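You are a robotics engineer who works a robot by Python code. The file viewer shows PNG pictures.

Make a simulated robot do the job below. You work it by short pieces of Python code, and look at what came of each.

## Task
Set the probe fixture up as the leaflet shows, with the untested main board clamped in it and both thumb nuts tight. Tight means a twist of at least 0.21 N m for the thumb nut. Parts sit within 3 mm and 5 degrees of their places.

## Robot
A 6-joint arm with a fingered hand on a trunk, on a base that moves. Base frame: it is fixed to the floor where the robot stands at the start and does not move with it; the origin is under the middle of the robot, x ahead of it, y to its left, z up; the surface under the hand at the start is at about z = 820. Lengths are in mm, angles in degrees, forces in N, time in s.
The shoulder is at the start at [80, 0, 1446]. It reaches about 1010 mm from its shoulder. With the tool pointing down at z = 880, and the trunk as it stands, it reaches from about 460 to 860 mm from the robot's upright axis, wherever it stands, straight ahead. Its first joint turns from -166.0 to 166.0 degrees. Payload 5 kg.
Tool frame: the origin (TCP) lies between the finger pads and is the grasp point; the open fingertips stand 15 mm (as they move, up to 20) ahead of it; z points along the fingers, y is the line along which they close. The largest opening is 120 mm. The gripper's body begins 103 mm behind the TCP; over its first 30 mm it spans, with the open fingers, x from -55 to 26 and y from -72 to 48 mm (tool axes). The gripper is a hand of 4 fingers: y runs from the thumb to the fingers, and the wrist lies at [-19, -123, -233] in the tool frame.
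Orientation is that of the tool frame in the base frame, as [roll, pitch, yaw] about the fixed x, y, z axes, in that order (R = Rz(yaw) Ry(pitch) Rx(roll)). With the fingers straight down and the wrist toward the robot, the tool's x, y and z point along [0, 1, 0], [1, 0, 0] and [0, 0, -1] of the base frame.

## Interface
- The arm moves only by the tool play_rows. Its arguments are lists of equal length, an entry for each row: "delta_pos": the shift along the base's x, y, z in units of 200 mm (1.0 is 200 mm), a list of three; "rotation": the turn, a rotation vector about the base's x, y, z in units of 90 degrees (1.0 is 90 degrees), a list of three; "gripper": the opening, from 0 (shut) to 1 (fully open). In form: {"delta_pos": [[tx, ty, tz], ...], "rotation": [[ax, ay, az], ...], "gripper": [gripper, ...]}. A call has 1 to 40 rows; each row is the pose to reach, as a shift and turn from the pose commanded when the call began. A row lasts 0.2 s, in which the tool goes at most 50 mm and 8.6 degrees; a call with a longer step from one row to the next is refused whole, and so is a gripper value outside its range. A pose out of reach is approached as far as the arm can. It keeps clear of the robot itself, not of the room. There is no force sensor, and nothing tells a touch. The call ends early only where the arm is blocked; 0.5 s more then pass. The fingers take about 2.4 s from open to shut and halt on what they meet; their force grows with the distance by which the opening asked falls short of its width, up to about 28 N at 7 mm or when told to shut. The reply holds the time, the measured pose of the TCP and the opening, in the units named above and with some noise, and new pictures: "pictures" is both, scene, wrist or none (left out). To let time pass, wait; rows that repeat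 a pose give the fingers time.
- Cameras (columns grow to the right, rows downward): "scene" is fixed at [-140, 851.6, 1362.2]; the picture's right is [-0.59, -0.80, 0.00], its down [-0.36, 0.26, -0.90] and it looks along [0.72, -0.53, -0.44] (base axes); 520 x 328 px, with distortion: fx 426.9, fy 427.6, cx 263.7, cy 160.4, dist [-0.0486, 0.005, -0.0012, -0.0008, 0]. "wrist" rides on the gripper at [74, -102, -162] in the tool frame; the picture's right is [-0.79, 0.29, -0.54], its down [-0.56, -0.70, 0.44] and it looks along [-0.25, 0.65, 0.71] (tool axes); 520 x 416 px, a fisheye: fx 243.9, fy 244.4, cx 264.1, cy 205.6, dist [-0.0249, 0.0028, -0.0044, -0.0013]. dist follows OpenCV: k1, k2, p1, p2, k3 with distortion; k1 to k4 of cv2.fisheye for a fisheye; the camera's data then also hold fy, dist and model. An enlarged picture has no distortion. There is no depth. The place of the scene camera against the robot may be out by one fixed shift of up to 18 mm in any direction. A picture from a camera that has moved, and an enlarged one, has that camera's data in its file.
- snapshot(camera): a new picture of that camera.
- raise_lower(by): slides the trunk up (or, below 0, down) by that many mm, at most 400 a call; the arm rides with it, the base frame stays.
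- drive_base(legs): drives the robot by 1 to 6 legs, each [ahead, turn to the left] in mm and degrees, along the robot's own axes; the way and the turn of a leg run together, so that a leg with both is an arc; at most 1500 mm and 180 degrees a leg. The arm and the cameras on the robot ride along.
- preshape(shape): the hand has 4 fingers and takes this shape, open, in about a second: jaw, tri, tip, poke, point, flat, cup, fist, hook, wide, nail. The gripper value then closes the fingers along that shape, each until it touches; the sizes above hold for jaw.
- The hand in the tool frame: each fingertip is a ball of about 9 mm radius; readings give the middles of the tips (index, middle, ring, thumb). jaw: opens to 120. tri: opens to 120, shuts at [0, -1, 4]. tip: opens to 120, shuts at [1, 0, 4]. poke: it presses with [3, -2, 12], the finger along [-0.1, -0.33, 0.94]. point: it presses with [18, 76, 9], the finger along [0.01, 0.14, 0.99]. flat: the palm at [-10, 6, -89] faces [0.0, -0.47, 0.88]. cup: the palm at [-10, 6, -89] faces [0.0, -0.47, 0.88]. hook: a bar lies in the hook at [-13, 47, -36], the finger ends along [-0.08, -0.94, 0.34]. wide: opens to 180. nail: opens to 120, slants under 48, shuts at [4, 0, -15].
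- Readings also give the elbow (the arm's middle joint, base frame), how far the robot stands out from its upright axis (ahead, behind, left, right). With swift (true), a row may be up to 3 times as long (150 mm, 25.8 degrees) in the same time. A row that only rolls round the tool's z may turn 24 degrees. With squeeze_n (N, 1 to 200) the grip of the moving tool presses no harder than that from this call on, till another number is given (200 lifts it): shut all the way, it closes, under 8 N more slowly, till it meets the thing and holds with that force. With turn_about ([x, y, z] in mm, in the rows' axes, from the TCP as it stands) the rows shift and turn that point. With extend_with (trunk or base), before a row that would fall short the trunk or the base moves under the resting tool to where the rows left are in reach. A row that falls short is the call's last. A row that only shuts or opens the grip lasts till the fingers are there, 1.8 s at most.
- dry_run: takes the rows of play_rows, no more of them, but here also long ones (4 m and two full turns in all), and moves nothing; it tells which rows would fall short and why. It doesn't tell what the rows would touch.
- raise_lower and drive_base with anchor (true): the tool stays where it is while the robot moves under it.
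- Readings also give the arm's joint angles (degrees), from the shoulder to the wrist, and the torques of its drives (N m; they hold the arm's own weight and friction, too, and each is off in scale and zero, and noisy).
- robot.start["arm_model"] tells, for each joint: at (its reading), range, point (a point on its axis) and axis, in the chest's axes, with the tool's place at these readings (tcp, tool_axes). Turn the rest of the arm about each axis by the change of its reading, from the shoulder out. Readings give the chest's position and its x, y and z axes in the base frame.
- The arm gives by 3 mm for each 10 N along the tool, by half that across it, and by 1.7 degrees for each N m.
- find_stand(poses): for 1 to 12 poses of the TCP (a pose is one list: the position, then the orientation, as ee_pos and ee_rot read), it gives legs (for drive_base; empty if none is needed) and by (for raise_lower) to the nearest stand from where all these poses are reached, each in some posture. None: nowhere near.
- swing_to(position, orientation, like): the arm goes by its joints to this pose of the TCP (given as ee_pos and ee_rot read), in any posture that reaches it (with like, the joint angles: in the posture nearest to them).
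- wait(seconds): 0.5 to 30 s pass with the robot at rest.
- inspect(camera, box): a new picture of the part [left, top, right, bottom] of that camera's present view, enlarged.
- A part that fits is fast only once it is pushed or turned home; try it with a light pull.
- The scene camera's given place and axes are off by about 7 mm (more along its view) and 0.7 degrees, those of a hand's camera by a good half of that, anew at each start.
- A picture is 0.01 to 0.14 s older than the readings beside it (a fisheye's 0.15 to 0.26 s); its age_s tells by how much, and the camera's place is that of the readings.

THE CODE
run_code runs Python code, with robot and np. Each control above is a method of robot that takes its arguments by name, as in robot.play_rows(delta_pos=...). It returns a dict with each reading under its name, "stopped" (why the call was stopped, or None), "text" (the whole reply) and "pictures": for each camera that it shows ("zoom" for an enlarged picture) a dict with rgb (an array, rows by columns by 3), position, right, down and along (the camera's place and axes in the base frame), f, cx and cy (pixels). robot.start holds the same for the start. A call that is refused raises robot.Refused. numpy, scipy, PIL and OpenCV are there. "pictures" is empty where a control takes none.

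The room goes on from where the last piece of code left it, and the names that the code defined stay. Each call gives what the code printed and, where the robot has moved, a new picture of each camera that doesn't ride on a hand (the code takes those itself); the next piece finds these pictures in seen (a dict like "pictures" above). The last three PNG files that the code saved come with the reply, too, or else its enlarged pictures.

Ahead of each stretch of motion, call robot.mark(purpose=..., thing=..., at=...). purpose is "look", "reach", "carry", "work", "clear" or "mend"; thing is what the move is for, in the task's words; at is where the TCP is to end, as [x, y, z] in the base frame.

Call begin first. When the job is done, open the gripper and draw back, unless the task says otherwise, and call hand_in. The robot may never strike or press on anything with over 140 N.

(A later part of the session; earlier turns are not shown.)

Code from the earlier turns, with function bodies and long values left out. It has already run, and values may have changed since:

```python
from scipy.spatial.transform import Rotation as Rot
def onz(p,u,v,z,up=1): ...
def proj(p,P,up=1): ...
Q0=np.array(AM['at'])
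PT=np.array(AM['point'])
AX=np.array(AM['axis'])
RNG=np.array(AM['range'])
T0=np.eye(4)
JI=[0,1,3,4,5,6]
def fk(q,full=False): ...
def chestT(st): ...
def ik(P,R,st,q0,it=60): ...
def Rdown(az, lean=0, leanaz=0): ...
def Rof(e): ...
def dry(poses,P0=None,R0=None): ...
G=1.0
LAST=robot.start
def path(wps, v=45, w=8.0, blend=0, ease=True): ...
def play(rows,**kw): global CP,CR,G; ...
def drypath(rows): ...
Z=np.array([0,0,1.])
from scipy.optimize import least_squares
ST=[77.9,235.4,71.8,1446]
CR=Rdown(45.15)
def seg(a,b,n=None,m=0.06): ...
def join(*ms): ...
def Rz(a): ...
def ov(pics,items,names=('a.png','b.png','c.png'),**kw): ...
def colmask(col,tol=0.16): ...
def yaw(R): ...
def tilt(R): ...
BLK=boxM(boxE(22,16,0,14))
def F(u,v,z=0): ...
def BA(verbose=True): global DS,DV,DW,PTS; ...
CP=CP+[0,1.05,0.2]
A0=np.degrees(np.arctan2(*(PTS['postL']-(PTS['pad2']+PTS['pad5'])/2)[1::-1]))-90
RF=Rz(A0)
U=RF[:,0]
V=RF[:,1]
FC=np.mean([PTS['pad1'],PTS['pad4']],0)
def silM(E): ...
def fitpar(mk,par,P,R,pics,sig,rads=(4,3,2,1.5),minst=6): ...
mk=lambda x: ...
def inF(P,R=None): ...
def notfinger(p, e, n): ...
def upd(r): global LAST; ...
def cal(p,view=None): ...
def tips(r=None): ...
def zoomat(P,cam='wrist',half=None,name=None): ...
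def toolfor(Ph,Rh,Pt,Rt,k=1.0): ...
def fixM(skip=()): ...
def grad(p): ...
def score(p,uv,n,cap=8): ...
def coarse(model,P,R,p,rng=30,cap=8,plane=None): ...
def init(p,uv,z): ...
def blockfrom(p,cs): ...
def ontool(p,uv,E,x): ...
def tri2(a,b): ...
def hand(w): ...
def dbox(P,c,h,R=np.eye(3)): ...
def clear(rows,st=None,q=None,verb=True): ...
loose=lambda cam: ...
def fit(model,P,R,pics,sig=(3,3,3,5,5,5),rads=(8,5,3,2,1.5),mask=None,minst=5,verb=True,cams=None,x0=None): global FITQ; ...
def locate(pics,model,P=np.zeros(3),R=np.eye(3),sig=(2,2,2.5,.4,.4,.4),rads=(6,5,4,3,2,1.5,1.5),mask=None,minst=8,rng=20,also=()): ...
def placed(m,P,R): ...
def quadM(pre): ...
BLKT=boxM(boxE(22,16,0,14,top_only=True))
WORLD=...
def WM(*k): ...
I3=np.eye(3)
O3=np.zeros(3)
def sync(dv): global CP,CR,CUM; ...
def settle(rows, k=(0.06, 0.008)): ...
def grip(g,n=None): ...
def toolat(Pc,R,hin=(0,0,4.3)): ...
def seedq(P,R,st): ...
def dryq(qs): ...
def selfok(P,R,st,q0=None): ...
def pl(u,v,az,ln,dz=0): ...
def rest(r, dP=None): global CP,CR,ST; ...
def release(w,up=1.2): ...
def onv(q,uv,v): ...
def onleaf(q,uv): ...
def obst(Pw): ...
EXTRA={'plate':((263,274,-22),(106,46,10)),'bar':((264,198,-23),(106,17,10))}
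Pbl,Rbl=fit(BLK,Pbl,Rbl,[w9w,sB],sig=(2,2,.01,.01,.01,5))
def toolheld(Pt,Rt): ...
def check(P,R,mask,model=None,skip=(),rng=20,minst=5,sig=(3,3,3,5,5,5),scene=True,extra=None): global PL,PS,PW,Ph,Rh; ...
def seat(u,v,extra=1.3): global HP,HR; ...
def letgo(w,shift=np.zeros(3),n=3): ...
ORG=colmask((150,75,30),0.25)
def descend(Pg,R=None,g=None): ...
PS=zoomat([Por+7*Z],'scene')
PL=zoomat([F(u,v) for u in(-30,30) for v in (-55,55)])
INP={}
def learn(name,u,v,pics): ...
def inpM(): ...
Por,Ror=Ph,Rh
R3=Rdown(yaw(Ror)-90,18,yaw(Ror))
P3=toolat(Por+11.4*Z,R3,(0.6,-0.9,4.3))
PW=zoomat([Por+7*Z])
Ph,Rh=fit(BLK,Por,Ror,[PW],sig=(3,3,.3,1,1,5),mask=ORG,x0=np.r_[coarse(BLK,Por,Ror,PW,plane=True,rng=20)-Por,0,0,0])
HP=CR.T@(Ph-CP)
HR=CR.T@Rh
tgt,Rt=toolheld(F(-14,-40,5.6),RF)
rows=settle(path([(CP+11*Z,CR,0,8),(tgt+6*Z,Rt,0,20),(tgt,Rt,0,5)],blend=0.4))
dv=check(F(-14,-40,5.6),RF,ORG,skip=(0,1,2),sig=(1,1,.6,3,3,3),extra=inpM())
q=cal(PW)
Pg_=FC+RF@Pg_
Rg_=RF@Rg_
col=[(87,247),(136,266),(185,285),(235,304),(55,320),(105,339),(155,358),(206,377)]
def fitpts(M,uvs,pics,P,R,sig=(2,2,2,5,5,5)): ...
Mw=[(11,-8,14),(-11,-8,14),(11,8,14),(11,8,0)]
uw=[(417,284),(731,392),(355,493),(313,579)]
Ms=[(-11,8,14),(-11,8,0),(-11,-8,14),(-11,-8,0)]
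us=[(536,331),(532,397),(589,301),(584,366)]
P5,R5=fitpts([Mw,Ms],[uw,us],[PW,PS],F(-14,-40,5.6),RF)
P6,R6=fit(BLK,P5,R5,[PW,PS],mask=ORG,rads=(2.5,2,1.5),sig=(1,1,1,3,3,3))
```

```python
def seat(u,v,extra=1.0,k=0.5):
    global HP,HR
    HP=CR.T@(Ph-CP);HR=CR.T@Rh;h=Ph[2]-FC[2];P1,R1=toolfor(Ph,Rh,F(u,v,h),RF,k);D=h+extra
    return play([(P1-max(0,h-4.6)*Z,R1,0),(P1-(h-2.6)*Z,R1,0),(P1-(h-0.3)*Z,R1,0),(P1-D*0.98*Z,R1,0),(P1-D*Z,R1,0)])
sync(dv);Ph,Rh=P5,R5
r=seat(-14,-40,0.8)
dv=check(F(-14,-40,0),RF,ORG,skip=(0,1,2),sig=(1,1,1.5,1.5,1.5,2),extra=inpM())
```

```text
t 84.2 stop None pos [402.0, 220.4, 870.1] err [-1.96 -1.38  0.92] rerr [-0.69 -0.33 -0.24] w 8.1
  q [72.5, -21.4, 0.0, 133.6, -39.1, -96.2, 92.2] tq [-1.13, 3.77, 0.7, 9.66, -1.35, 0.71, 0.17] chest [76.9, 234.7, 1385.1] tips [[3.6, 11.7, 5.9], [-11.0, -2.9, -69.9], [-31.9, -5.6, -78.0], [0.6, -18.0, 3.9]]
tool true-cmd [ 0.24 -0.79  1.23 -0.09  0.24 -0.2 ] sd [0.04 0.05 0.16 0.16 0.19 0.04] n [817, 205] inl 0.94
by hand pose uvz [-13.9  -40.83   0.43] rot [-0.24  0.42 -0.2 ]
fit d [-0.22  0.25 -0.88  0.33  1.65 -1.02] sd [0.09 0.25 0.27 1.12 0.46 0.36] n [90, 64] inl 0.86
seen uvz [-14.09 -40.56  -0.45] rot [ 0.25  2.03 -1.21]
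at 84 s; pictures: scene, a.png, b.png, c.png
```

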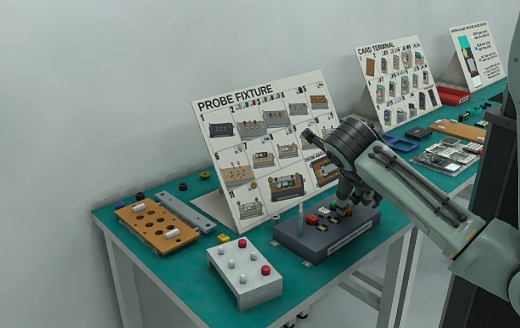

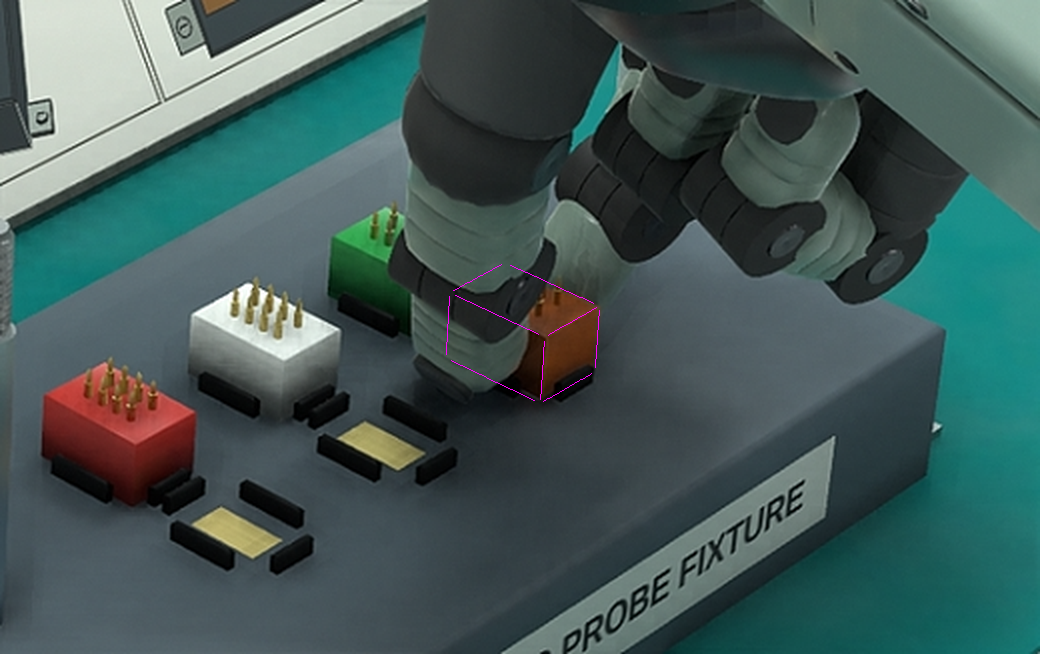

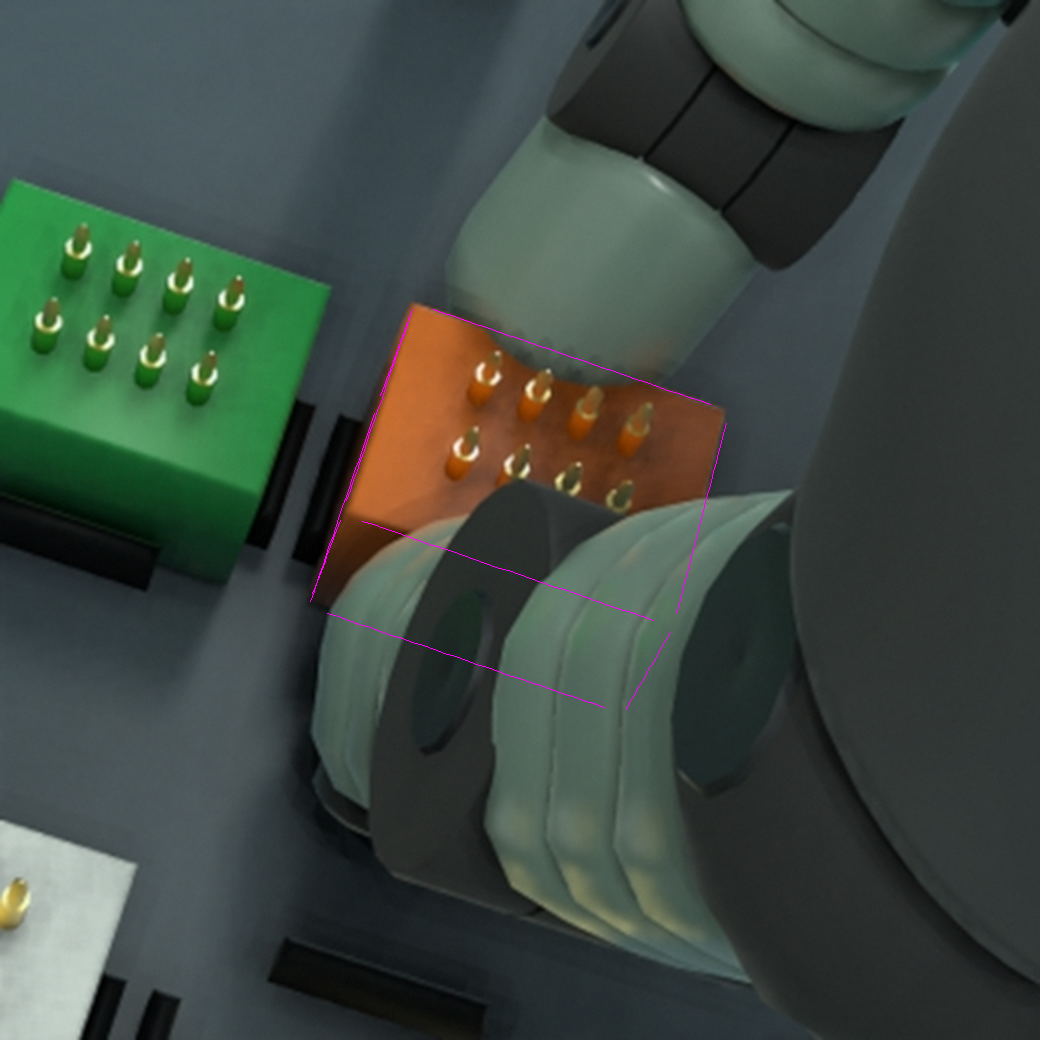

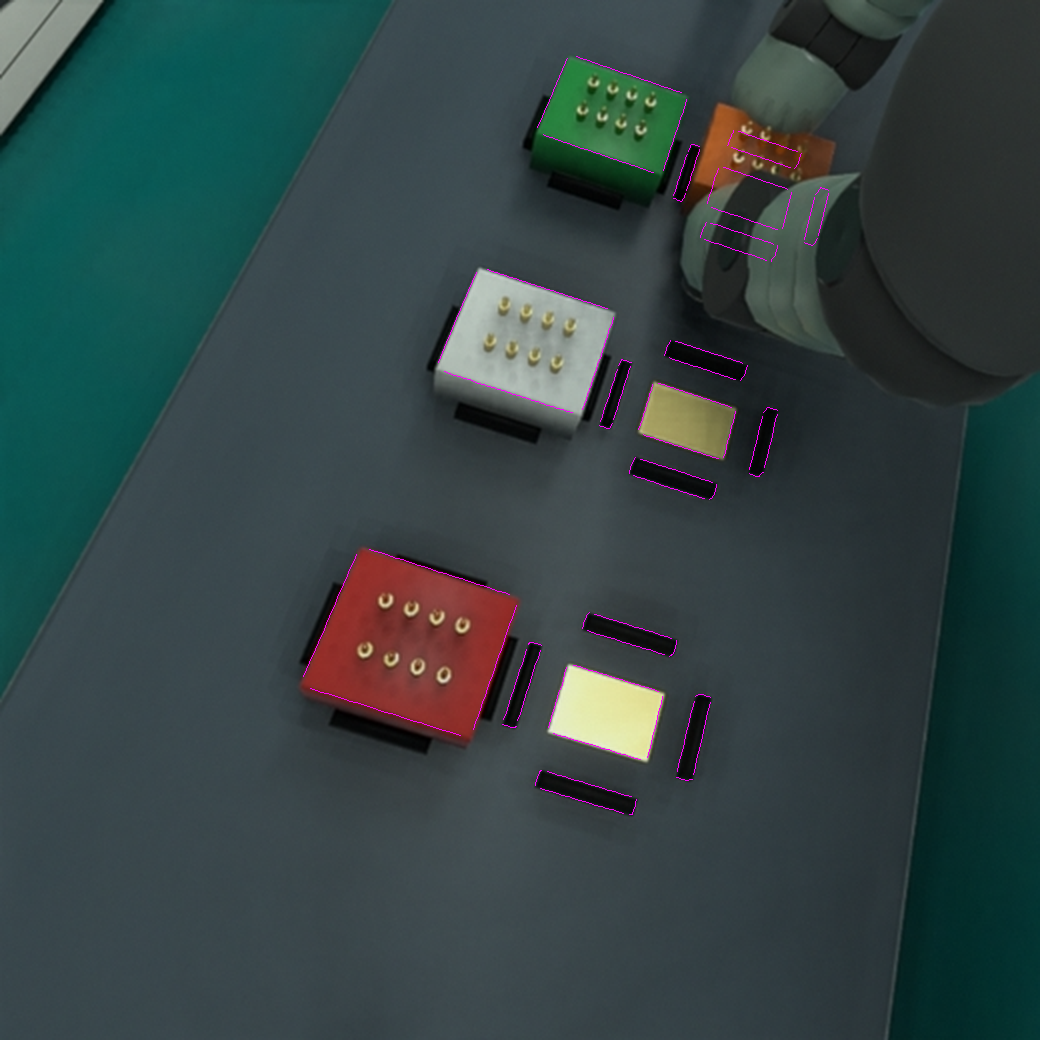

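```python
EXTRA['blocks']=((0,0,9),(25,48,10))
robot.mark(purpose='clear',thing='orange probe block',at=list(CP+35*Z))
r=letgo(23,1.2*Z+1.0*V)
Rb=Rdown(yaw(Rbl),26,yaw(Rbl)+90);Pb=toolat(Pbl+11.6*Z,Rb,(0.5,-0.7,4.3))
for h in (1345,1330,1315): print(h,end=' ');clear([(Pb+20*Z,Rb,30/120),(Pb,Rb,30/120)],st=ST[:3]+[h],q=[45,45,0,40,-45,-85,135])
rows=path([(CP+14*Z,CR,23/120,10),(CP+40*Z-12*U,CR,24/120,22),(F(-10,-10,112),Rdown(-55,26,A0),28/120),(F(40,120,116),Rdown(-55,30,A0),30/120),(F(260,290,85),Rdown(-70,28,0),30/120),(Pb+80*Z,Rb,30/120)],blend=0.8);print(len(rows),drypath(rows));b=clear(rows[3:])
```

```text
t 85.5 stop None pos [401.8, 220.5, 870.3] err [-2.06 -2.27 -0.38] rerr [-0.69 -0.33 -0.24] w 26.9
  q [72.3, -21.5, 0.0, 133.7, -39.2, -96.3, 92.3] tq [-1.78, 3.75, 0.57, 10.41, -1.23, 0.53, 0.1] chest [77.4, 234.2, 1385.1] tips [[0.6, 20.9, 4.7], [-11.5, -4.8, -61.5], [-32.2, -6.1, -70.6], [-0.1, -25.6, 2.5]]
1345 clear {'wall': (15.1, 0, 85), 'table': (1.7, 1, 15), 'plate': (8.1, 1, 54)} ikerr 0.0697 qend [ 44.  64.   0.   6. -43. -81. 149.] J6 min -82.0
1330 clear {'wall': (15.1, 0, 85), 'table': (1.7, 1, 15), 'plate': (8.1, 1, 54)} ikerr 0.0496 qend [ 44.  66.   0.   4. -44. -81. 149.] J6 min -82.0
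1315 clear {'wall': (15.1, 0, 85), 'table': (1.7, 1, 15), 'plate': (8.1, 1, 54)} ikerr 0.0282 qend [ 44.  68.   0.   2. -44. -81. 150.] J6 min -86.0
21 would fall short: row 7, 8, 9, 10, 11, 12, 13, 14, 15, 16, 17, 18, 19, 20, 21 (row 7: joint 3 at its end (1 is at the shoulder); short by 12.0 mm and 6.0 degrees; the last pose is in reach with the trunk moved by -50.0 mm; with extend_with the robot looks for a place from which the rows are in reach)
clear {'wall': (15.1, 17, 85), 'postL': (20.1, 6, 15), 'postR': (19.6, 0, 4)} ikerr 0.0641 qend [ 44.  62.   0.  16. -43. -87. 143.] J6 min -103.0
at 85 s; pictures: scene
```

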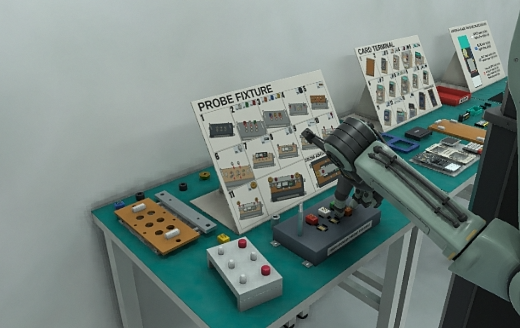

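```python
import re,time
def dry_first(qs):
    C=chestT(ST);poses=[(lambda T:(T[:3,3],T[:3,:3]))(C@fk(q)) for q in qs]
    t=dry(poses,CP,CR)['text'].split('\n')[0];m=re.search(r'\(row (\d+): ([^;]*)',t);return (int(m.group(1))-1,m.group(2)) if m else (None,'')
qn=np.array(LAST['joint angles'],float);tab={}
for j1 in (0,20,35,45,52,58,64,70,80,100,110,118,125,132):
    a=np.array([qn[0],10,0,100,-20,-80,40]);b=np.array([j1,10,0,100,0,-70,0])
    pre=[qn*(1-s)+a*s for s in (0.33,0.66,1)]+[a*(1-s)+b*s for s in (0.25,.5,.75,1)]
    j2s=np.arange(6,-42,-2.0);qs=[np.array([j1,j2,0,min(140,105-j2*1.1),0,-70,0]) for j2 in j2s]
    k,why=dry_first(pre+qs);tab[j1]=None if k is None else (j2s[k-7] if k>=7 else 'pre',why[:30])
print(tab)
```

```text
{0: (np.float64(-18.0), "the arm would meet the robot's"), 20: (np.float64(-16.0), "the arm would meet the robot's"), 35: (np.float64(-18.0), "the arm would meet the robot's"), 45: (np.float64(-20.0), "the arm would meet the robot's"), 52: (np.float64(-22.0), "the arm would meet the robot's"), 58: None, 64: None, 70: None, 80: None, 100: None, 110: None, 118: None, 125: ('pre', "the arm would meet the robot's"), 132: ('pre', "the arm would meet the robot's")}
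at 85 s; pictures: scene
```

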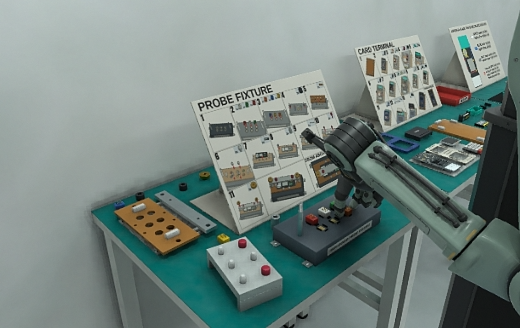

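```python
from scipy.optimize import minimize
from math import comb
KX=np.array([[[0,-a[2],a[1]],[a[2],0,-a[0]],[-a[1],a[0],0]] for a in AX/np.maximum(np.linalg.norm(AX,axis=1),1e-9)[:,None]])
def fkb(Q,st):
    n=len(Q);C=chestT(st);R=np.tile(C[:3,:3],(n,1,1));t=np.tile(C[:3,3],(n,1));pts={}
    for i in JI:
        pts[i]=R@PT[i]+t;th=np.radians(Q[:,i]-Q0[i])[:,None,None];Ri=np.eye(3)+np.sin(th)*KX[i]+(1-np.cos(th))*(KX[i]@KX[i])
        t=t+np.einsum('nij,nj->ni',R,PT[i]-Ri@PT[i]);R=R@Ri
    return R@T0[:3,3]+t,R@T0[:3,:3],pts
TA=np.linspace(0,1,9)
def spheres(P,R,pts,H):
    S_=np.einsum('nij,kj->nki',R,H[:,:3])+P[:,None];wr=P+R@np.array([-19,-123,-233.]);el=pts[3];sh=pts[1]
    A=el[:,None]*(1-TA)[None,:,None]+wr[:,None]*TA[None,:,None];B=el[:,None]*0.7+sh[:,None]*0.3
    return np.concatenate([S_,A,B],1),np.r_[H[:,3],78*(1-TA)+48*TA,78]
def limcost(Q):
    c=np.maximum(0,RNG[JI,0]+3-Q[:,JI])**2+np.maximum(0,Q[:,JI]-RNG[JI,1]+3)**2;a=np.abs(Q[:,0])
    return c.sum()+np.sum(np.maximum(0,a-119)**2)+np.sum(np.maximum(0,np.interp(a,[0,20,35,50,58,62],[-15,-13,-15,-18,-24,-50])-Q[:,1])**2)+np.sum(np.maximum(0,Q[:,5]+12)**2)*0.2
def plan(qa,qb,st=None,w=30,held=None,margin=18,via=None,nc=2,keepup=0,skip=(),N=22):
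    st=st or ST;H=hand(w)[::1]
    H=H[[i for i in range(len(H)) if i%5 in(0,2,4)]]
    if held is not None: H=np.vstack([H,held])
    s=np.linspace(0,1,N);B=np.array([comb(nc+1,k)*s**k*(1-s)**(nc+1-k) for k in range(nc+2)]).T
    def Qof(x):
        Cp=np.zeros((nc+2,7));Cp[0]=qa;Cp[-1]=qb;Cp[1:-1][:,JI]=x.reshape(nc,6);return B@Cp
    def dist(Q):
        P,R,pts=fkb(Q,st);S_,rad=spheres(P,R,pts,H);o=obst(S_.reshape(-1,3));return P,R,{k:(d.reshape(len(Q),-1)-rad).min(1) for k,d in o.items() if k not in skip}
    _,Re,d0=dist(np.array([qa,qb]));ramp=np.minimum(1,s/0.2);ramp2=np.minimum(1,(1-s)/0.2)
    need={k:np.minimum(np.minimum(margin,d[0])*(1-ramp)+margin*ramp,np.minimum(margin,d[1])*(1-ramp2)+margin*ramp2) for k,d in d0.items()}
    up=Re[0].T@Z
    def cost(x):
        Q=Qof(x);P,R,d=dist(Q);dP=np.diff(P,axis=0);ang=np.arccos(np.clip((np.einsum('nij,nij->n',R[1:],R[:-1])-1)/2,-1,1))*57.3
        c=N*(np.sum(dP**2)+np.sum((ang*4)**2)+0.5*np.sum(np.diff(Q,axis=0)**2))/1e3+sum(np.sum(np.maximum(0,need[k]-d[k])**2) for k in d)*1.0+limcost(Q)*2
        if keepup: c+=keepup*np.sum(((R@up)[:,:2]*57.3)**2)/N
        return c
    x0=np.array([(qa+(qb-qa)*(k+1)/(nc+1))[JI] for k in range(nc)]) if via is None else np.array([np.array(v)[JI] for v in via])
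    r=minimize(cost,x0.ravel(),method='L-BFGS-B',options={'maxiter':80,'eps':1e-3});Q=Qof(r.x);P,R,d=dist(Q)
    print('plan cost',round(r.fun,1),'lim',round(limcost(Q),1),'len',np.linalg.norm(np.diff(P,axis=0),axis=1).sum().round(),{k:(round(float(v[1:-1].min()),1)) for k,v in d.items() if v[1:-1].min()<margin+3})
    return P,R,Q
def qof(P,R,st=None,q0=None):
    st=st or ST;q,e=ik(P,R,st,seedq(P,R,st) if q0 is None else q0);assert e<3e-3,(e,q);return q
def transit(pre,post,g0=None,g1=None,st=None,q1=None,viaP=None,**kw):
    # pre, post: Cartesian waypoints for leaving and arriving; the stretch between them is planned
    g0=G if g0 is None else g0;g1=g0 if g1 is None else g1;a=pre[-1] if pre else (CP,CR)
    qa=qof(a[0],a[1],st,np.array(LAST['joint angles'],float));qb=qof(post[0][0],post[0][1],st,q1)
    if viaP is not None: kw['via']=[qof(P,R,st) for P,R in viaP];kw['nc']=len(viaP)
    kw.setdefault('w',max(g0,g1)*120 if max(g0,g1)>0 else 20);P,R,Q=plan(qa,qb,st,**kw);n=len(P)
    mid=[(P[i],R[i],g0+(g1-g0)*min(1,2*i/n)) for i in range(1,n-1)]
    return path(list(pre)+mid+list(post),blend=0.6)
t0=time.time()
for h in (1290,1270): print(h,end=' ');clear([(Pb+20*Z,Rb,30/120),(Pb,Rb,30/120)],st=ST[:3]+[h],q=[45,45,0,40,-45,-85,135])
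for ln,az in ((30,-93),(28,-86)):
    Rb=Rdown(az,ln,az+90);Pb=toolat(Pbl+11.6*Z,Rb,(0.5,-0.7,4.3))
    for h in (1320,1300,1280): print(ln,az,h,end=' ');clear([(Pb+20*Z,Rb,30/120),(Pb,Rb,30/120)],st=ST[:3]+[h],q=[45,45,0,40,-45,-85,135])
```

```text
1290 clear {'wall': (15.1, 0, 85), 'table': (1.7, 1, 15), 'plate': (8.1, 1, 54)} ikerr 0.0001 qend [ 44.  63.   0.  17. -44. -89. 142.] J6 min -94.0
1270 clear {'wall': (15.1, 0, 85), 'table': (1.7, 1, 15), 'plate': (8.1, 1, 54)} ikerr 0.0 qend [ 44.  59.   0.  28. -44. -94. 137.] J6 min -97.0
30 -93 1320 clear {'wall': (28.9, 0, 85), 'table': (1.6, 1, 15), 'plate': (4.3, 1, 54)} ikerr 0.0077 qend [ 43.  63.   0.  10. -46. -82. 150.] J6 min -89.0
30 -93 1300 clear {'wall': (28.9, 0, 85), 'table': (1.6, 1, 15), 'plate': (4.3, 1, 54)} ikerr 0.0001 qend [ 43.  57.   0.  25. -46. -89. 144.] J6 min -93.0
30 -93 1280 clear {'wall': (28.9, 0, 85), 'table': (1.6, 1, 15), 'plate': (4.3, 1, 54)} ikerr 0.0001 qend [ 43.  55.   0.  32. -46. -93. 140.] J6 min -96.0
28 -86 1320 clear {'table': (1.6, 1, 15), 'plate': (6.2, 1, 54)} ikerr 0.0 qend [ 44.  52.   0.  34. -45. -87. 134.] J6 min -90.0
28 -86 1300 clear {'table': (1.6, 1, 15), 'plate': (6.2, 1, 54)} ikerr 0.0001 qend [ 44.  51.   0.  39. -45. -90. 131.] J6 min -93.0
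28 -86 1280 clear {'table': (1.6, 1, 15), 'plate': (6.2, 1, 54)} ikerr 0.0 qend [ 44.  50.   0.  44. -45. -93. 129.] J6 min -95.0
at 85 s; pictures: none, as the robot has not moved
```

```python
Rb=Rdown(-86,26,4);Pb=toolat(Pbl+11.6*Z,Rb,(0.5,-0.7,4.3))
clear([(Pb+20*Z,Rb,32/120),(Pb,Rb,32/120)],st=ST[:3]+[1324],q=[45,45,0,40,-45,-85,135])
t0=time.time()
rows=transit([(CP+14*Z,CR,23/120,10),(CP+36*Z-6*U,CR,24/120,20)],[(Pb+80*Z,Rb,32/120)],24/120,32/120,viaP=[(F(20,-10,125),Rdown(-55,20,A0)),(F(100,250,120),Rdown(-50,28,A0))],q1=[45,45,0,40,-45,-85,135]);rows=settle(rows)
print(time.time()-t0,len(rows),drypath(rows));b=clear(rows[3:])
```

```text
clear {'wall': (29.1, 0, 85), 'table': (1.7, 1, 15), 'plate': (8.1, 1, 54)} ikerr 0.0 qend [ 44.  54.   0.  29. -44. -86. 135.] J6 min -90.0
Traceback (most recent call last):
  File "code77", line 5, in <module>
    rows=transit([(CP+14*Z,CR,23/120,10),(CP+36*Z-6*U,CR,24/120,20)],[(Pb+80*Z,Rb,32/120)],24/120,32/120,viaP=[(F(20,-10,125),Rdown(-55,20,A0)),(F(100,250,120),Rdown(-50,28,A0))],q1=[45,45,0,40,-45,-85,135]);rows=settle(rows)
  File "code76", line 46, in transit
    if viaP is not None: kw['via']=[qof(P,R,st) for P,R in viaP];kw['nc']=len(viaP)
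                                    ~~~^^^^^^^^
  File "code76", line 41, in qof
    st=st or ST;q,e=ik(P,R,st,seedq(P,R,st) if q0 is None else q0);assert e<3e-3,(e,q);return q
                                                                          ^^^^^^
AssertionError: (np.float64(0.06506084755708727), array([ 72.  , -20.17,   0.  , 147.  , -33.04, -89.81,  57.07]))
at 85 s; pictures: none, as the robot has not moved
```

```python
def qof(P,R,st=None,q0=None,strict=True):
    st=st or ST;q,e=ik(P,R,st,seedq(P,R,st) if q0 is None else q0);assert e<3e-3 or not strict,(e,q);return q
def transit(pre,post,g0=None,g1=None,st=None,q1=None,viaP=None,**kw):
    g0=G if g0 is None else g0;g1=g0 if g1 is None else g1;a=pre[-1] if pre else (CP,CR)
    qa=qof(a[0],a[1],st,np.array(LAST['joint angles'],float));qb=qof(post[0][0],post[0][1],st,q1)
    if viaP is not None: kw['via']=[qof(P,R,st,strict=False) for P,R in viaP];kw['nc']=len(viaP)
    kw.setdefault('w',max(g0,g1)*120 if max(g0,g1)>0 else 20);P,R,Q=plan(qa,qb,st,**kw);n=len(P)
    mid=[(P[i],R[i],g0+(g1-g0)*min(1,2*i/n)) for i in range(1,n-1)]
    return path(list(pre)+mid+list(post),blend=0.6)
def run(rows,skip=3,minc=6,tail=0,ignore=(),**kw):
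    t=drypath(rows);b=clear([(P,R,g if g>0 else kw.get('w',20)/120) for P,R,g in rows[skip:len(rows)-tail]]);print(len(rows),t);kw.pop('w',None)
    bad={k:v for k,v in b[0].items() if v[0]<minc and k not in ignore}
    if 'every' not in t or bad: raise RuntimeError('not run: %s %s'%(t,bad))
    return play(rows,**kw)
t0=time.time()
rows=transit([(CP+14*Z,CR,23/120,10),(CP+36*Z-6*U,CR,24/120,20)],[(Pb+80*Z,Rb,32/120)],24/120,32/120,viaP=[(F(20,-10,150),Rdown(-55,20,A0)),(F(100,250,130),Rdown(-50,28,A0)),(F(250,290,100),Rdown(-70,28,A0))],q1=[45,45,0,40,-45,-85,135]);rows=settle(rows)
print(time.time()-t0);print(np.array([RF.T@(P-FC) for P,R,g in rows]).round().tolist())
robot.mark(purpose='reach',thing='blue probe block',at=list(Pb))
r=run(rows,minc=10)
r=robot.raise_lower(by=-60);rest(r,-60*Z)
```

```text
plan cost 349.5 lim 0.1 len 559.0 {'leaf': 17.5, 'postL': 17.9, 'postR': 16.7}
7.159184217453003
[[-16.0, -40.0, 21.0], [-17.0, -40.0, 33.0], [-16.0, -36.0, 49.0], [7.0, -9.0, 56.0], [35.0, 26.0, 62.0], [61.0, 62.0, 68.0], [85.0, 99.0, 74.0], [110.0, 136.0, 79.0], [137.0, 171.0, 83.0], [169.0, 203.0, 83.0], [205.0, 229.0, 82.0], [246.0, 247.0, 78.0], [288.0, 261.0, 73.0], [331.0, 272.0, 68.0], [374.0, 285.0, 63.0], [394.0, 293.0, 62.0], [394.0, 293.0, 62.0], [395.0, 293.0, 62.0]]
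clear {'leaf': (16.3, 6, 3), 'wall': (29.1, 14, 85), 'postL': (21.5, 1, 22), 'blocks': (23.6, 0, 0)} ikerr 0.0001 qend [ 44.  53.   0.  35. -44. -89. 131.] J6 min -112.0
18 every row is in reach
t 89.7 stop None pos [775.6, 595.6, 916.5] err [-2.46 -0.96 -0.25] rerr [-0.61 -0.34 -0.21] w 31.6
  q [44.3, 52.1, 0.0, 36.0, -44.7, -89.8, 131.5] tq [-1.71, 32.0, 0.87, 10.24, -1.45, -0.27, 0.05] chest [78.3, 236.4, 1384.2] tips [[0.9, 25.4, 4.9], [-11.9, -3.5, -55.6], [-33.0, -8.5, -64.3], [0.4, -25.7, 2.9]]
t 91.0 stop None pos [775.3, 594.2, 857.2] err [-2.76 -2.36  0.45] rerr [-0.61 -0.34 -0.21] w 31.6
  q [44.4, 52.0, 0.0, 36.5, -44.7, -90.1, 131.2] tq [-1.77, 33.08, 0.7, 9.79, -1.51, -0.14, 0.13] chest [76.9, 234.7, 1324.5] tips [[0.9, 25.4, 4.9], [-11.9, -3.5, -55.6], [-33.0, -8.5, -64.3], [0.4, -25.7, 2.9]]
ST [  76.9  234.7   79.9 1324.5]
at 91 s; pictures: scene
```

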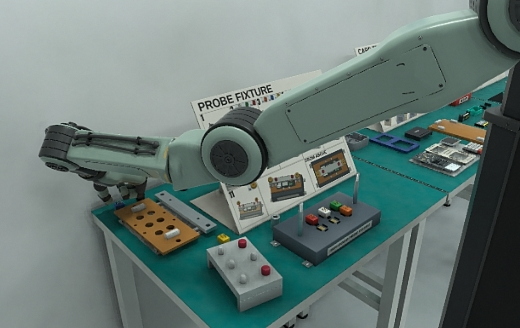

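```python
def reref(k=1.0):
    global CR
    CR=Rot.from_rotvec(k*Rot.from_matrix(Rof(LAST['ee_rot'])@CR.T).as_rotvec()).as_matrix()@CR
reref()
r=robot.wait(seconds=0.5);upd(r)
PW=zoomat([Pbl+7*Z]);PL=zoomat([PTS['plate0'],F(300,321,-15),Pbl,F(434,350,-33),F(434,250,-33)]);PS=zoomat([Pbl+7*Z,F(397,294,0)],'scene')
edgeM=lambda cam:[seg(F(434,349,-33.3),F(434,100,-33.3),n=120),seg(F(433,350.3,-33.3),F(200,350.3,-33.3),n=120)]
WORLD['edge']=edgeM
dv=locate([PL,PW],WM('plate','blue','edge'),sig=(2,2,2,.15,.15,.15),rng=25)
ov([PS,PW,PL],[(WM('plate','blue','edge'),O3,I3)])
```

```text
tool true-cmd [-0.95 -1.18 -0.4   0.    0.03 -0.05] sd [0.09 0.14 0.3  0.15 0.13 0.07] n [232, 88] inl 0.93
at 92 s; pictures: scene, a.png, b.png, c.png
```

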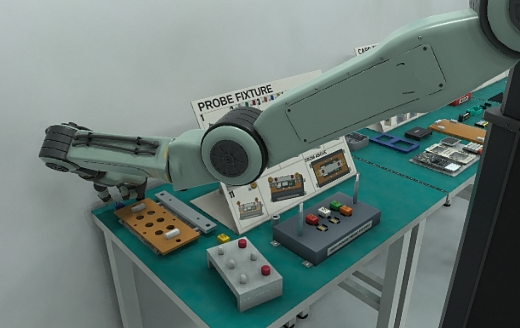

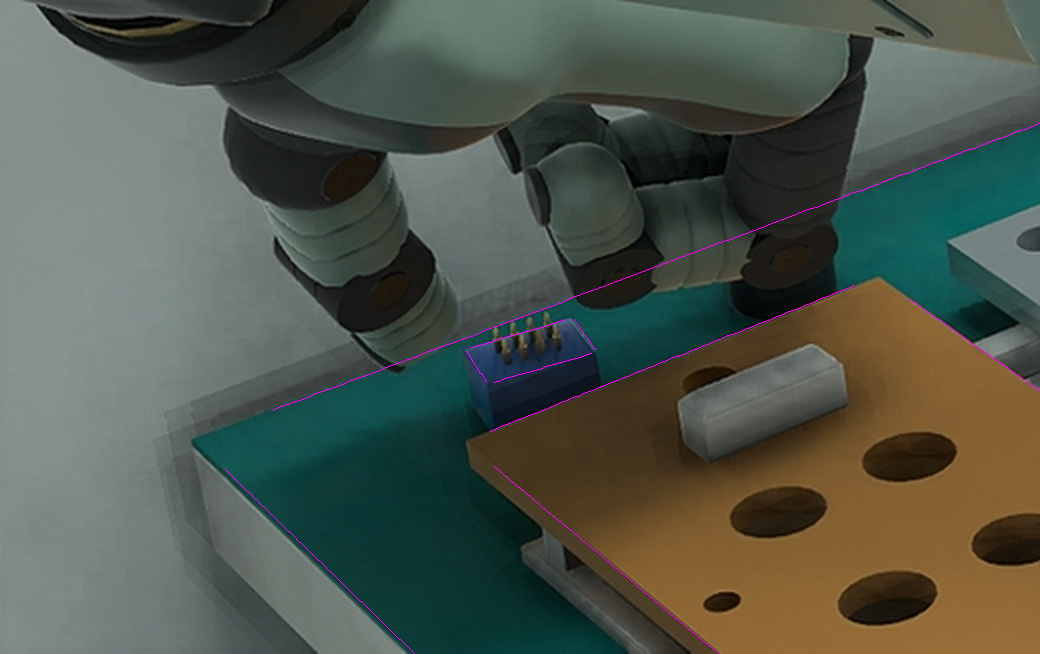

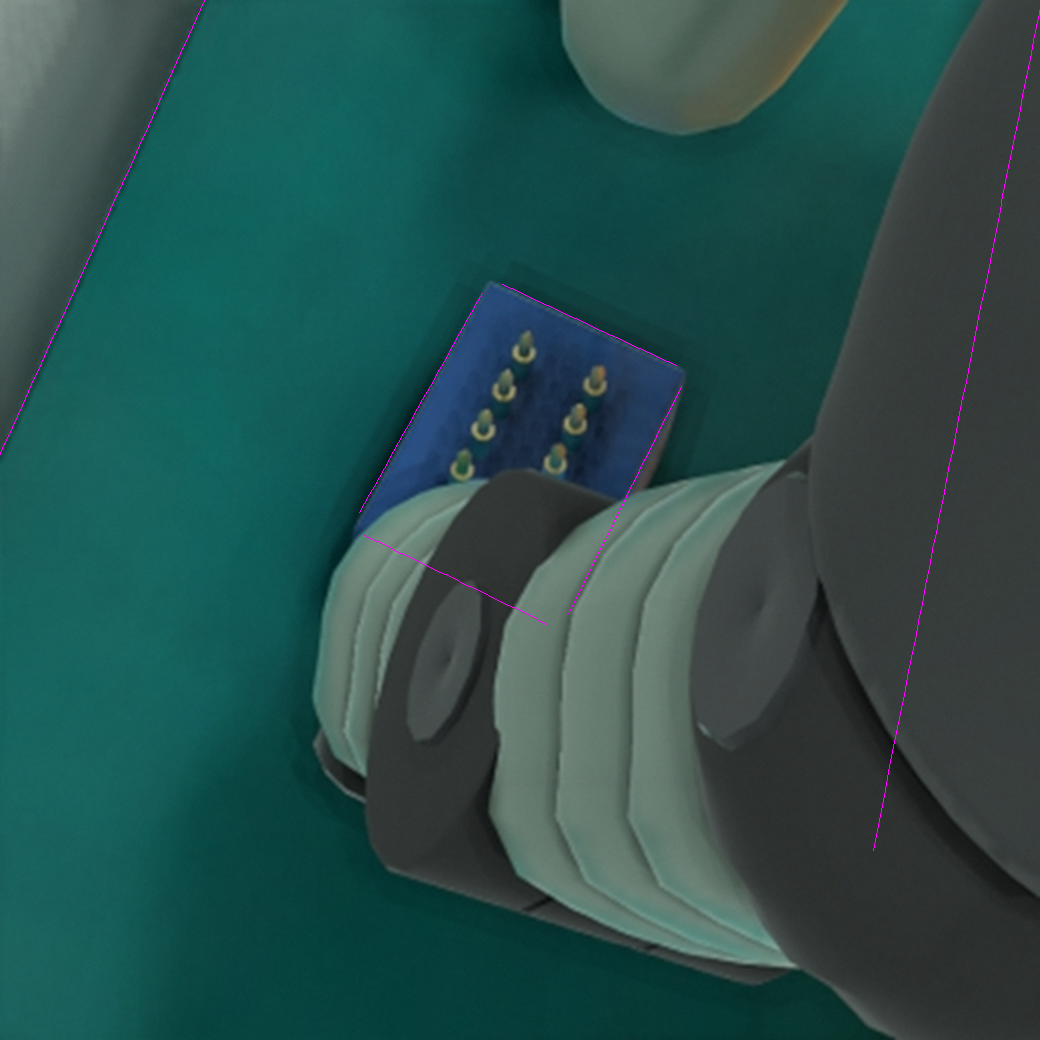

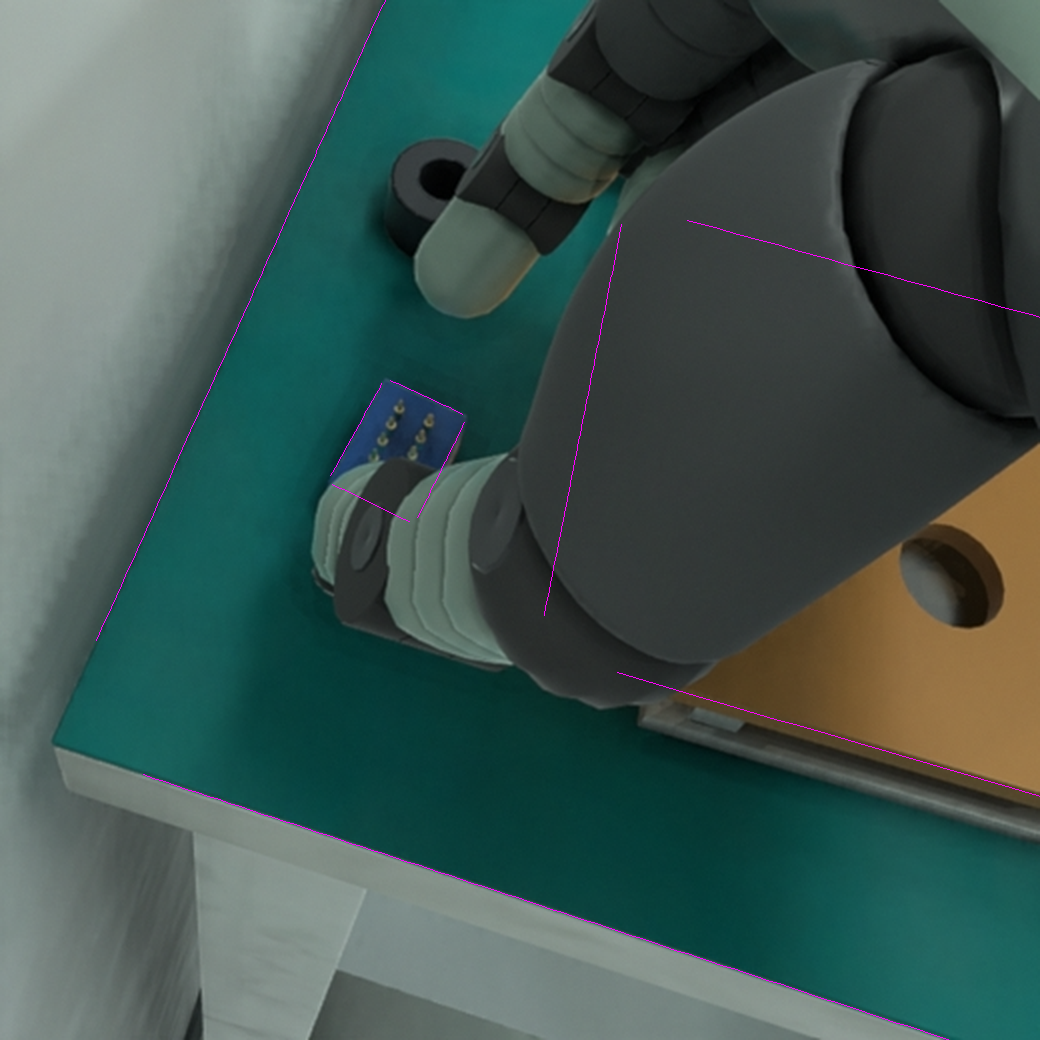

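```python
sync(dv);EXTRA['stop']=((337,275,-10),(5,16,5));EXTRA['stop2']=((189,272,-10),(5,16,5))
Rb=Rdown(-85,23.5,5);Pb=toolat(Pbl+11.7*Z,Rb,(0.5,-0.7,4.3))
clear([(Pb,Rb,32/120)]);print(drypath([(Pb,Rb,G)]))
r=descend(Pb,Rb);r=grip(0,10)
BLU=colmask((35,65,120),0.25)
PW=zoomat([Pbl+7*Z]);Ph,Rh=fit(BLK,Pbl,Rz(3)@Rbl,[PW],sig=(3,3,.3,1,1,5),mask=BLU,x0=np.r_[coarse(BLK,Pbl,Rz(3)@Rbl,PW,plane=True,rng=20)-Pbl,0,0,0]);HP=CR.T@(Ph-CP);HR=CR.T@Rh;print(HP,yaw(Rh));ov([PW],[(BLK,Ph,Rh)])
```

```text
clear {'wall': (22.5, 0, 85), 'table': (1.8, 0, 15), 'plate': (10.4, 0, 18), 'stop': (3.7, 0, 54)} ikerr 0.0 qend [ 45.  56.   0.  25. -43. -85. 133.] J6 min -85.0
every row is in reach
t 92.8 stop None pos [777.4, 596.1, 838.4] err [-0.84 -0.44  1.46] rerr [ 0.09  0.01 -0.06] w 31.6
  q [45.0, 55.3, 0.0, 27.6, -43.0, -86.1, 132.2] tq [-1.98, 32.44, 0.77, 9.87, -1.47, -0.28, 0.14] chest [77.1, 234.9, 1324.5] tips [[0.9, 25.4, 4.9], [-11.9, -3.5, -55.6], [-33.0, -8.5, -64.3], [0.4, -25.7, 2.9]]
t 93.9 stop None pos [777.1, 596.1, 838.0] err [-1.14 -0.44  1.06] rerr [ 0.09  0.01 -0.06] w 20.6
  q [45.0, 55.3, 0.0, 27.7, -42.9, -86.1, 132.2] tq [-1.84, 33.3, 0.69, 9.56, -1.47, -0.23, 0.16] chest [77.2, 235.0, 1324.5] tips [[1.7, 16.2, 5.3], [-12.2, -3.7, -57.7], [-33.0, -8.4, -67.9], [-0.5, -19.4, 3.2]]
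fit d [-0.59  0.72 -0.02  0.1   0.15  0.04] sd [0.2  0.26 0.3  0.97 0.85 0.42] n [61] inl 0.98
[-4.65 -1.46 14.84] -90.12451896194655
at 94 s; pictures: scene, a.png
```

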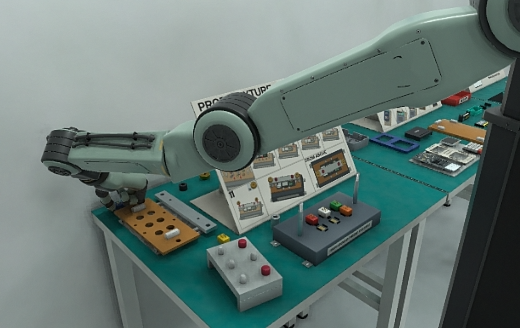

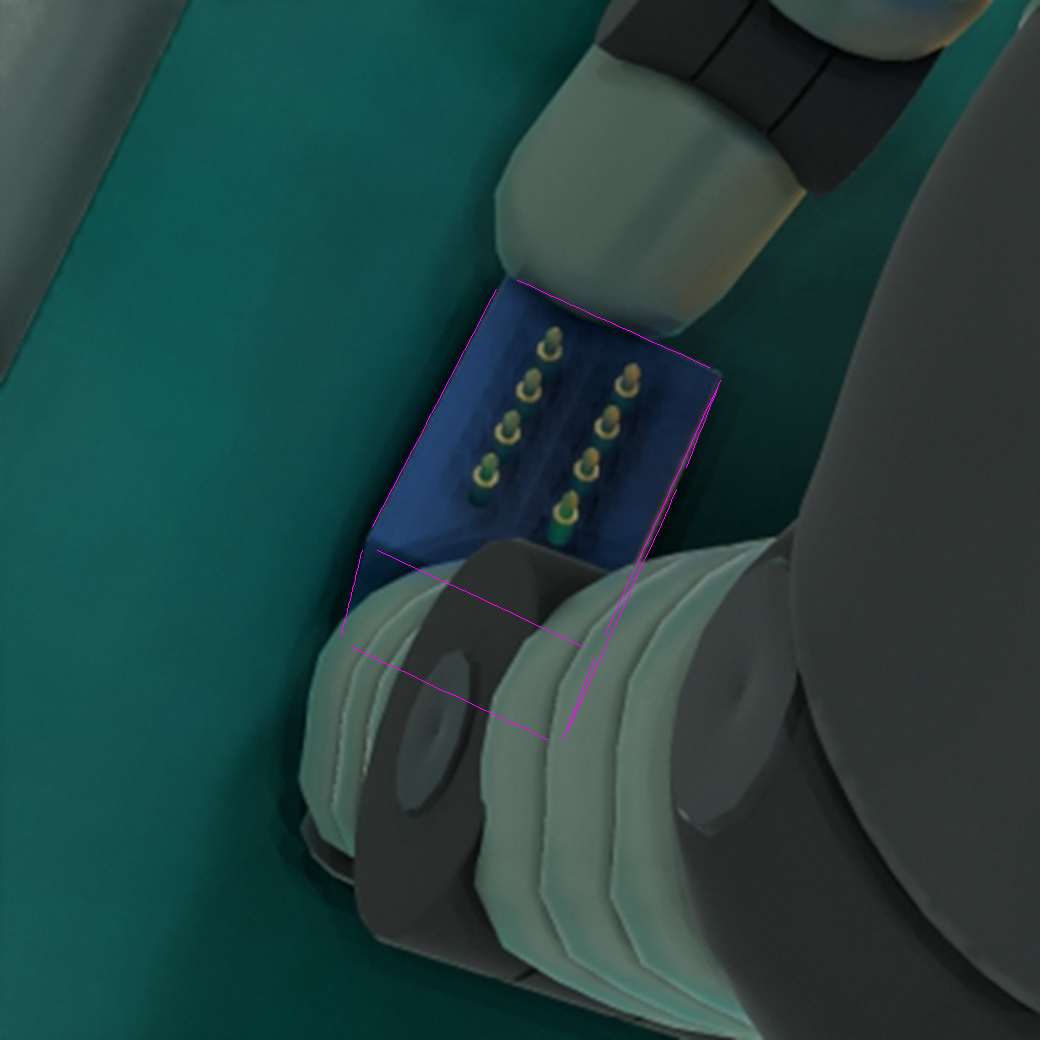

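```python
WORLD.pop('blue')
tgt,Rt=toolheld(F(-44,62,0),RF)
robot.mark(purpose='carry',thing='blue probe block',at=list(tgt))
r=robot.raise_lower(by=90);rest(r,90*Z)
print(selfok(tgt,Rt,ST),selfok(*pl(-44,62,-90,18),ST),selfok(*pl(-14,40,-90,18),ST))
heldB=lambda:np.array([np.r_[HP+HR@np.array([0,0,7.]),14]])
rows=transit([],[(tgt+30*Z,Rt,0,30),(tgt+5*Z,Rt,0,14)],0,0,held=heldB(),viaP=[(F(250,290,90),Rdown(-65,25,20)),(F(50,220,110),Rdown(-20,23,-90+A0+50)),(F(-60,100,110),Rt)],keepup=0.02);rows=settle(rows)
print(np.array([RF.T@(P-FC) for P,R,g in rows]).round().tolist())
t=drypath(rows);print(t);b=clear([(P,R,20/120) for P,R,g in rows+[(tgt,Rt,0)]])
```

```text
t 95.5 stop None pos [777.4, 596.0, 927.7] err [-0.84 -0.54  0.76] rerr [ 0.09  0.01 -0.06] w 19.9
  q [45.0, 55.3, 0.0, 27.5, -43.0, -86.0, 132.3] tq [-1.86, 32.88, 0.81, 10.09, -1.37, -0.41, 0.04] chest [77.4, 236.4, 1416.3] tips [[2.1, 17.2, 4.5], [-11.0, -3.5, -68.6], [-32.7, -6.6, -77.1], [-0.3, -19.3, 3.5]]
ST [  77.4  236.4   79.9 1416.3]
ok [116. -23.   0. 128.  41. -91. -33.] row 35: the arm would meet the robot's body; short by 15.0 mm and 0.0 degre[  45.  -24.    0.  130.  -42. -107.  113.] ok [  53.  -21.    0.  128.  -42. -102.  106.]
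plan cost 506.3 lim 0.0 len 535.0 {'leaf': 17.8, 'postL': 17.2, 'blocks': 16.0}
[[377.0, 288.0, 73.0], [335.0, 280.0, 76.0], [292.0, 271.0, 81.0], [250.0, 257.0, 88.0], [213.0, 239.0, 94.0], [182.0, 217.0, 99.0], [155.0, 191.0, 101.0], [131.0, 162.0, 100.0], [107.0, 129.0, 95.0], [79.0, 96.0, 88.0], [47.0, 69.0, 78.0], [10.0, 54.0, 66.0], [-24.0, 55.0, 53.0], [-41.0, 60.0, 41.0], [-42.0, 60.0, 27.0], [-42.0, 60.0, 21.0], [-42.0, 60.0, 21.0], [-42.0, 60.0, 20.0]]
every row is in reach
clear {'leaf': (15.9, 5, 34), 'postL': (16.2, 10, 17), 'base': (1.9, 18, 15), 'blocks': (4.6, 18, 2)} ikerr 0.0 qend [116. -23.   0. 128.  41. -91. -33.] J6 min -96.0
at 96 s; pictures: scene
```

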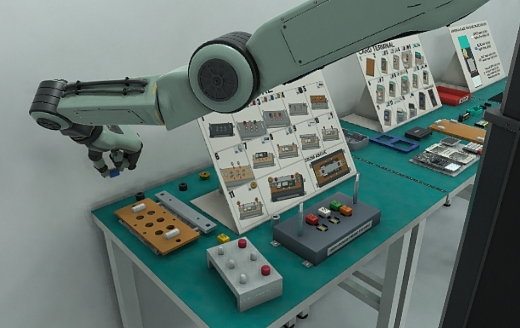

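```python
def okq(q): 
    a=abs(q[0]);return min(120-a,q[1]-np.interp(a,[0,20,35,45,52,57,58.5],[-16,-14,-16,-18.5,-20.5,-23,-50]),q[5]+114)
res=[]
for u,v in [(-44,20),(-44,30),(-44,45),(-44,62),(-42,72)]:
  for yw in (-10,0,10,20,30):
    t,R=toolheld(F(u,v,0),Rz(A0+yw));q1,e1=ik(t,R,ST,seedq(t,R,ST))
    for ln in (14,):
        R2=Rdown(A0+yw-90,ln,A0+yw);P2=toolat(F(u,v,11.4),R2);q2,e2=ik(P2,R2,ST,seedq(P2,R2,ST))
        b=clear([(t,R,.2)],q=q1,verb=False)[0];b2=clear([(P2,R2,.25)],q=q2,verb=False)[0]
        print(u,v,yw,ln,round(okq(q1),1),round(okq(q2),1),round(max(e1,e2),3),[min(b[k][0],b2[k][0]) for k in('postL','postR','blocks')])
R,P=pl(-14,40,-90,14)[::-1];clear([(P,R,22/120)],q=seedq(P,R,ST));print(okq(qof(P,R)))
```

```text
-44 20 -10 14 -3.4 2.4 0.0 [36.6, 17.4, -12.4]
-44 20 0 14 -3.2 2.0 0.0 [44.6, 20.0, -12.3]
-44 20 10 14 -1.9 20.3 0.0 [50.7, 22.9, -12.2]
-44 20 20 14 0.0 18.8 0.0 [46.8, 25.0, -12.2]
-44 20 30 14 -0.2 16.2 0.0 [41.8, 27.1, -11.8]
-44 30 -10 14 -1.7 1.7 0.0 [33.0, 26.1, -12.4]
-44 30 0 14 -1.6 -1.8 0.0 [39.6, 29.5, -12.3]
-44 30 10 14 -0.5 -4.4 0.0 [42.4, 31.5, -12.2]
-44 30 20 14 1.4 19.1 0.0 [36.9, 32.2, -12.2]
-44 30 30 14 0.7 16.3 0.0 [32.2, 32.5, -11.8]
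-44 45 -10 14 1.3 -0.5 0.0 [28.0, 40.0, -12.4]
-44 45 0 14 0.9 -2.5 0.0 [33.6, 43.4, -11.1]
-44 45 10 14 1.8 -5.8 0.0 [27.7, 44.6, -6.8]
-44 45 20 14 3.5 -7.6 0.0 [22.4, 44.1, -2.5]
-44 45 30 14 2.1 16.7 0.0 [17.8, 42.6, -5.2]
-44 62 -10 14 4.9 -1.0 0.046 [23.0, 56.2, -0.1]
-44 62 0 14 4.1 -2.6 0.0 [17.0, 58.7, 4.7]
-44 62 10 14 4.7 -6.1 0.0 [11.4, 58.5, 4.3]
-44 62 20 14 6.2 -9.1 0.0 [6.7, 56.3, -0.7]
-44 62 30 14 3.9 -10.1 0.0 [1.6, 53.0, -5.2]
-42 72 -10 14 7.7 -1.0 0.078 [12.8, 65.5, 9.1]
-42 72 0 14 6.5 -2.1 0.0 [6.9, 67.5, 7.5]
-42 72 10 14 6.8 -5.8 0.0 [1.5, 66.7, 2.3]
-42 72 20 14 8.1 -8.9 0.0 [-3.1, 63.6, -2.6]
-42 72 30 14 5.1 -10.8 0.0 [-8.5, 59.3, -6.8]
clear {'postL': (9.5, 0, 23), 'base': (1.6, 0, 15), 'blocks': (-16.9, 0, 0)} ikerr 0.0 qend [  55.  -19.    0.  128.  -41. -106.  101.] J6 min -106.0
3.172457665812157
at 96 s; pictures: none, as the robot has not moved
```

```python
import inspect as _i
s=robot.snapshot(camera='scene');w=robot.snapshot(camera='wrist')
from PIL import Image
Image.fromarray(s['pictures']['scene']['rgb']).resize((1040,656),Image.LANCZOS).save('a.png')
Image.fromarray(w['pictures']['wrist']['rgb']).resize((1040,832),Image.LANCZOS).save('b.png')
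```

```text
at 96 s; pictures: a.png, b.png
```

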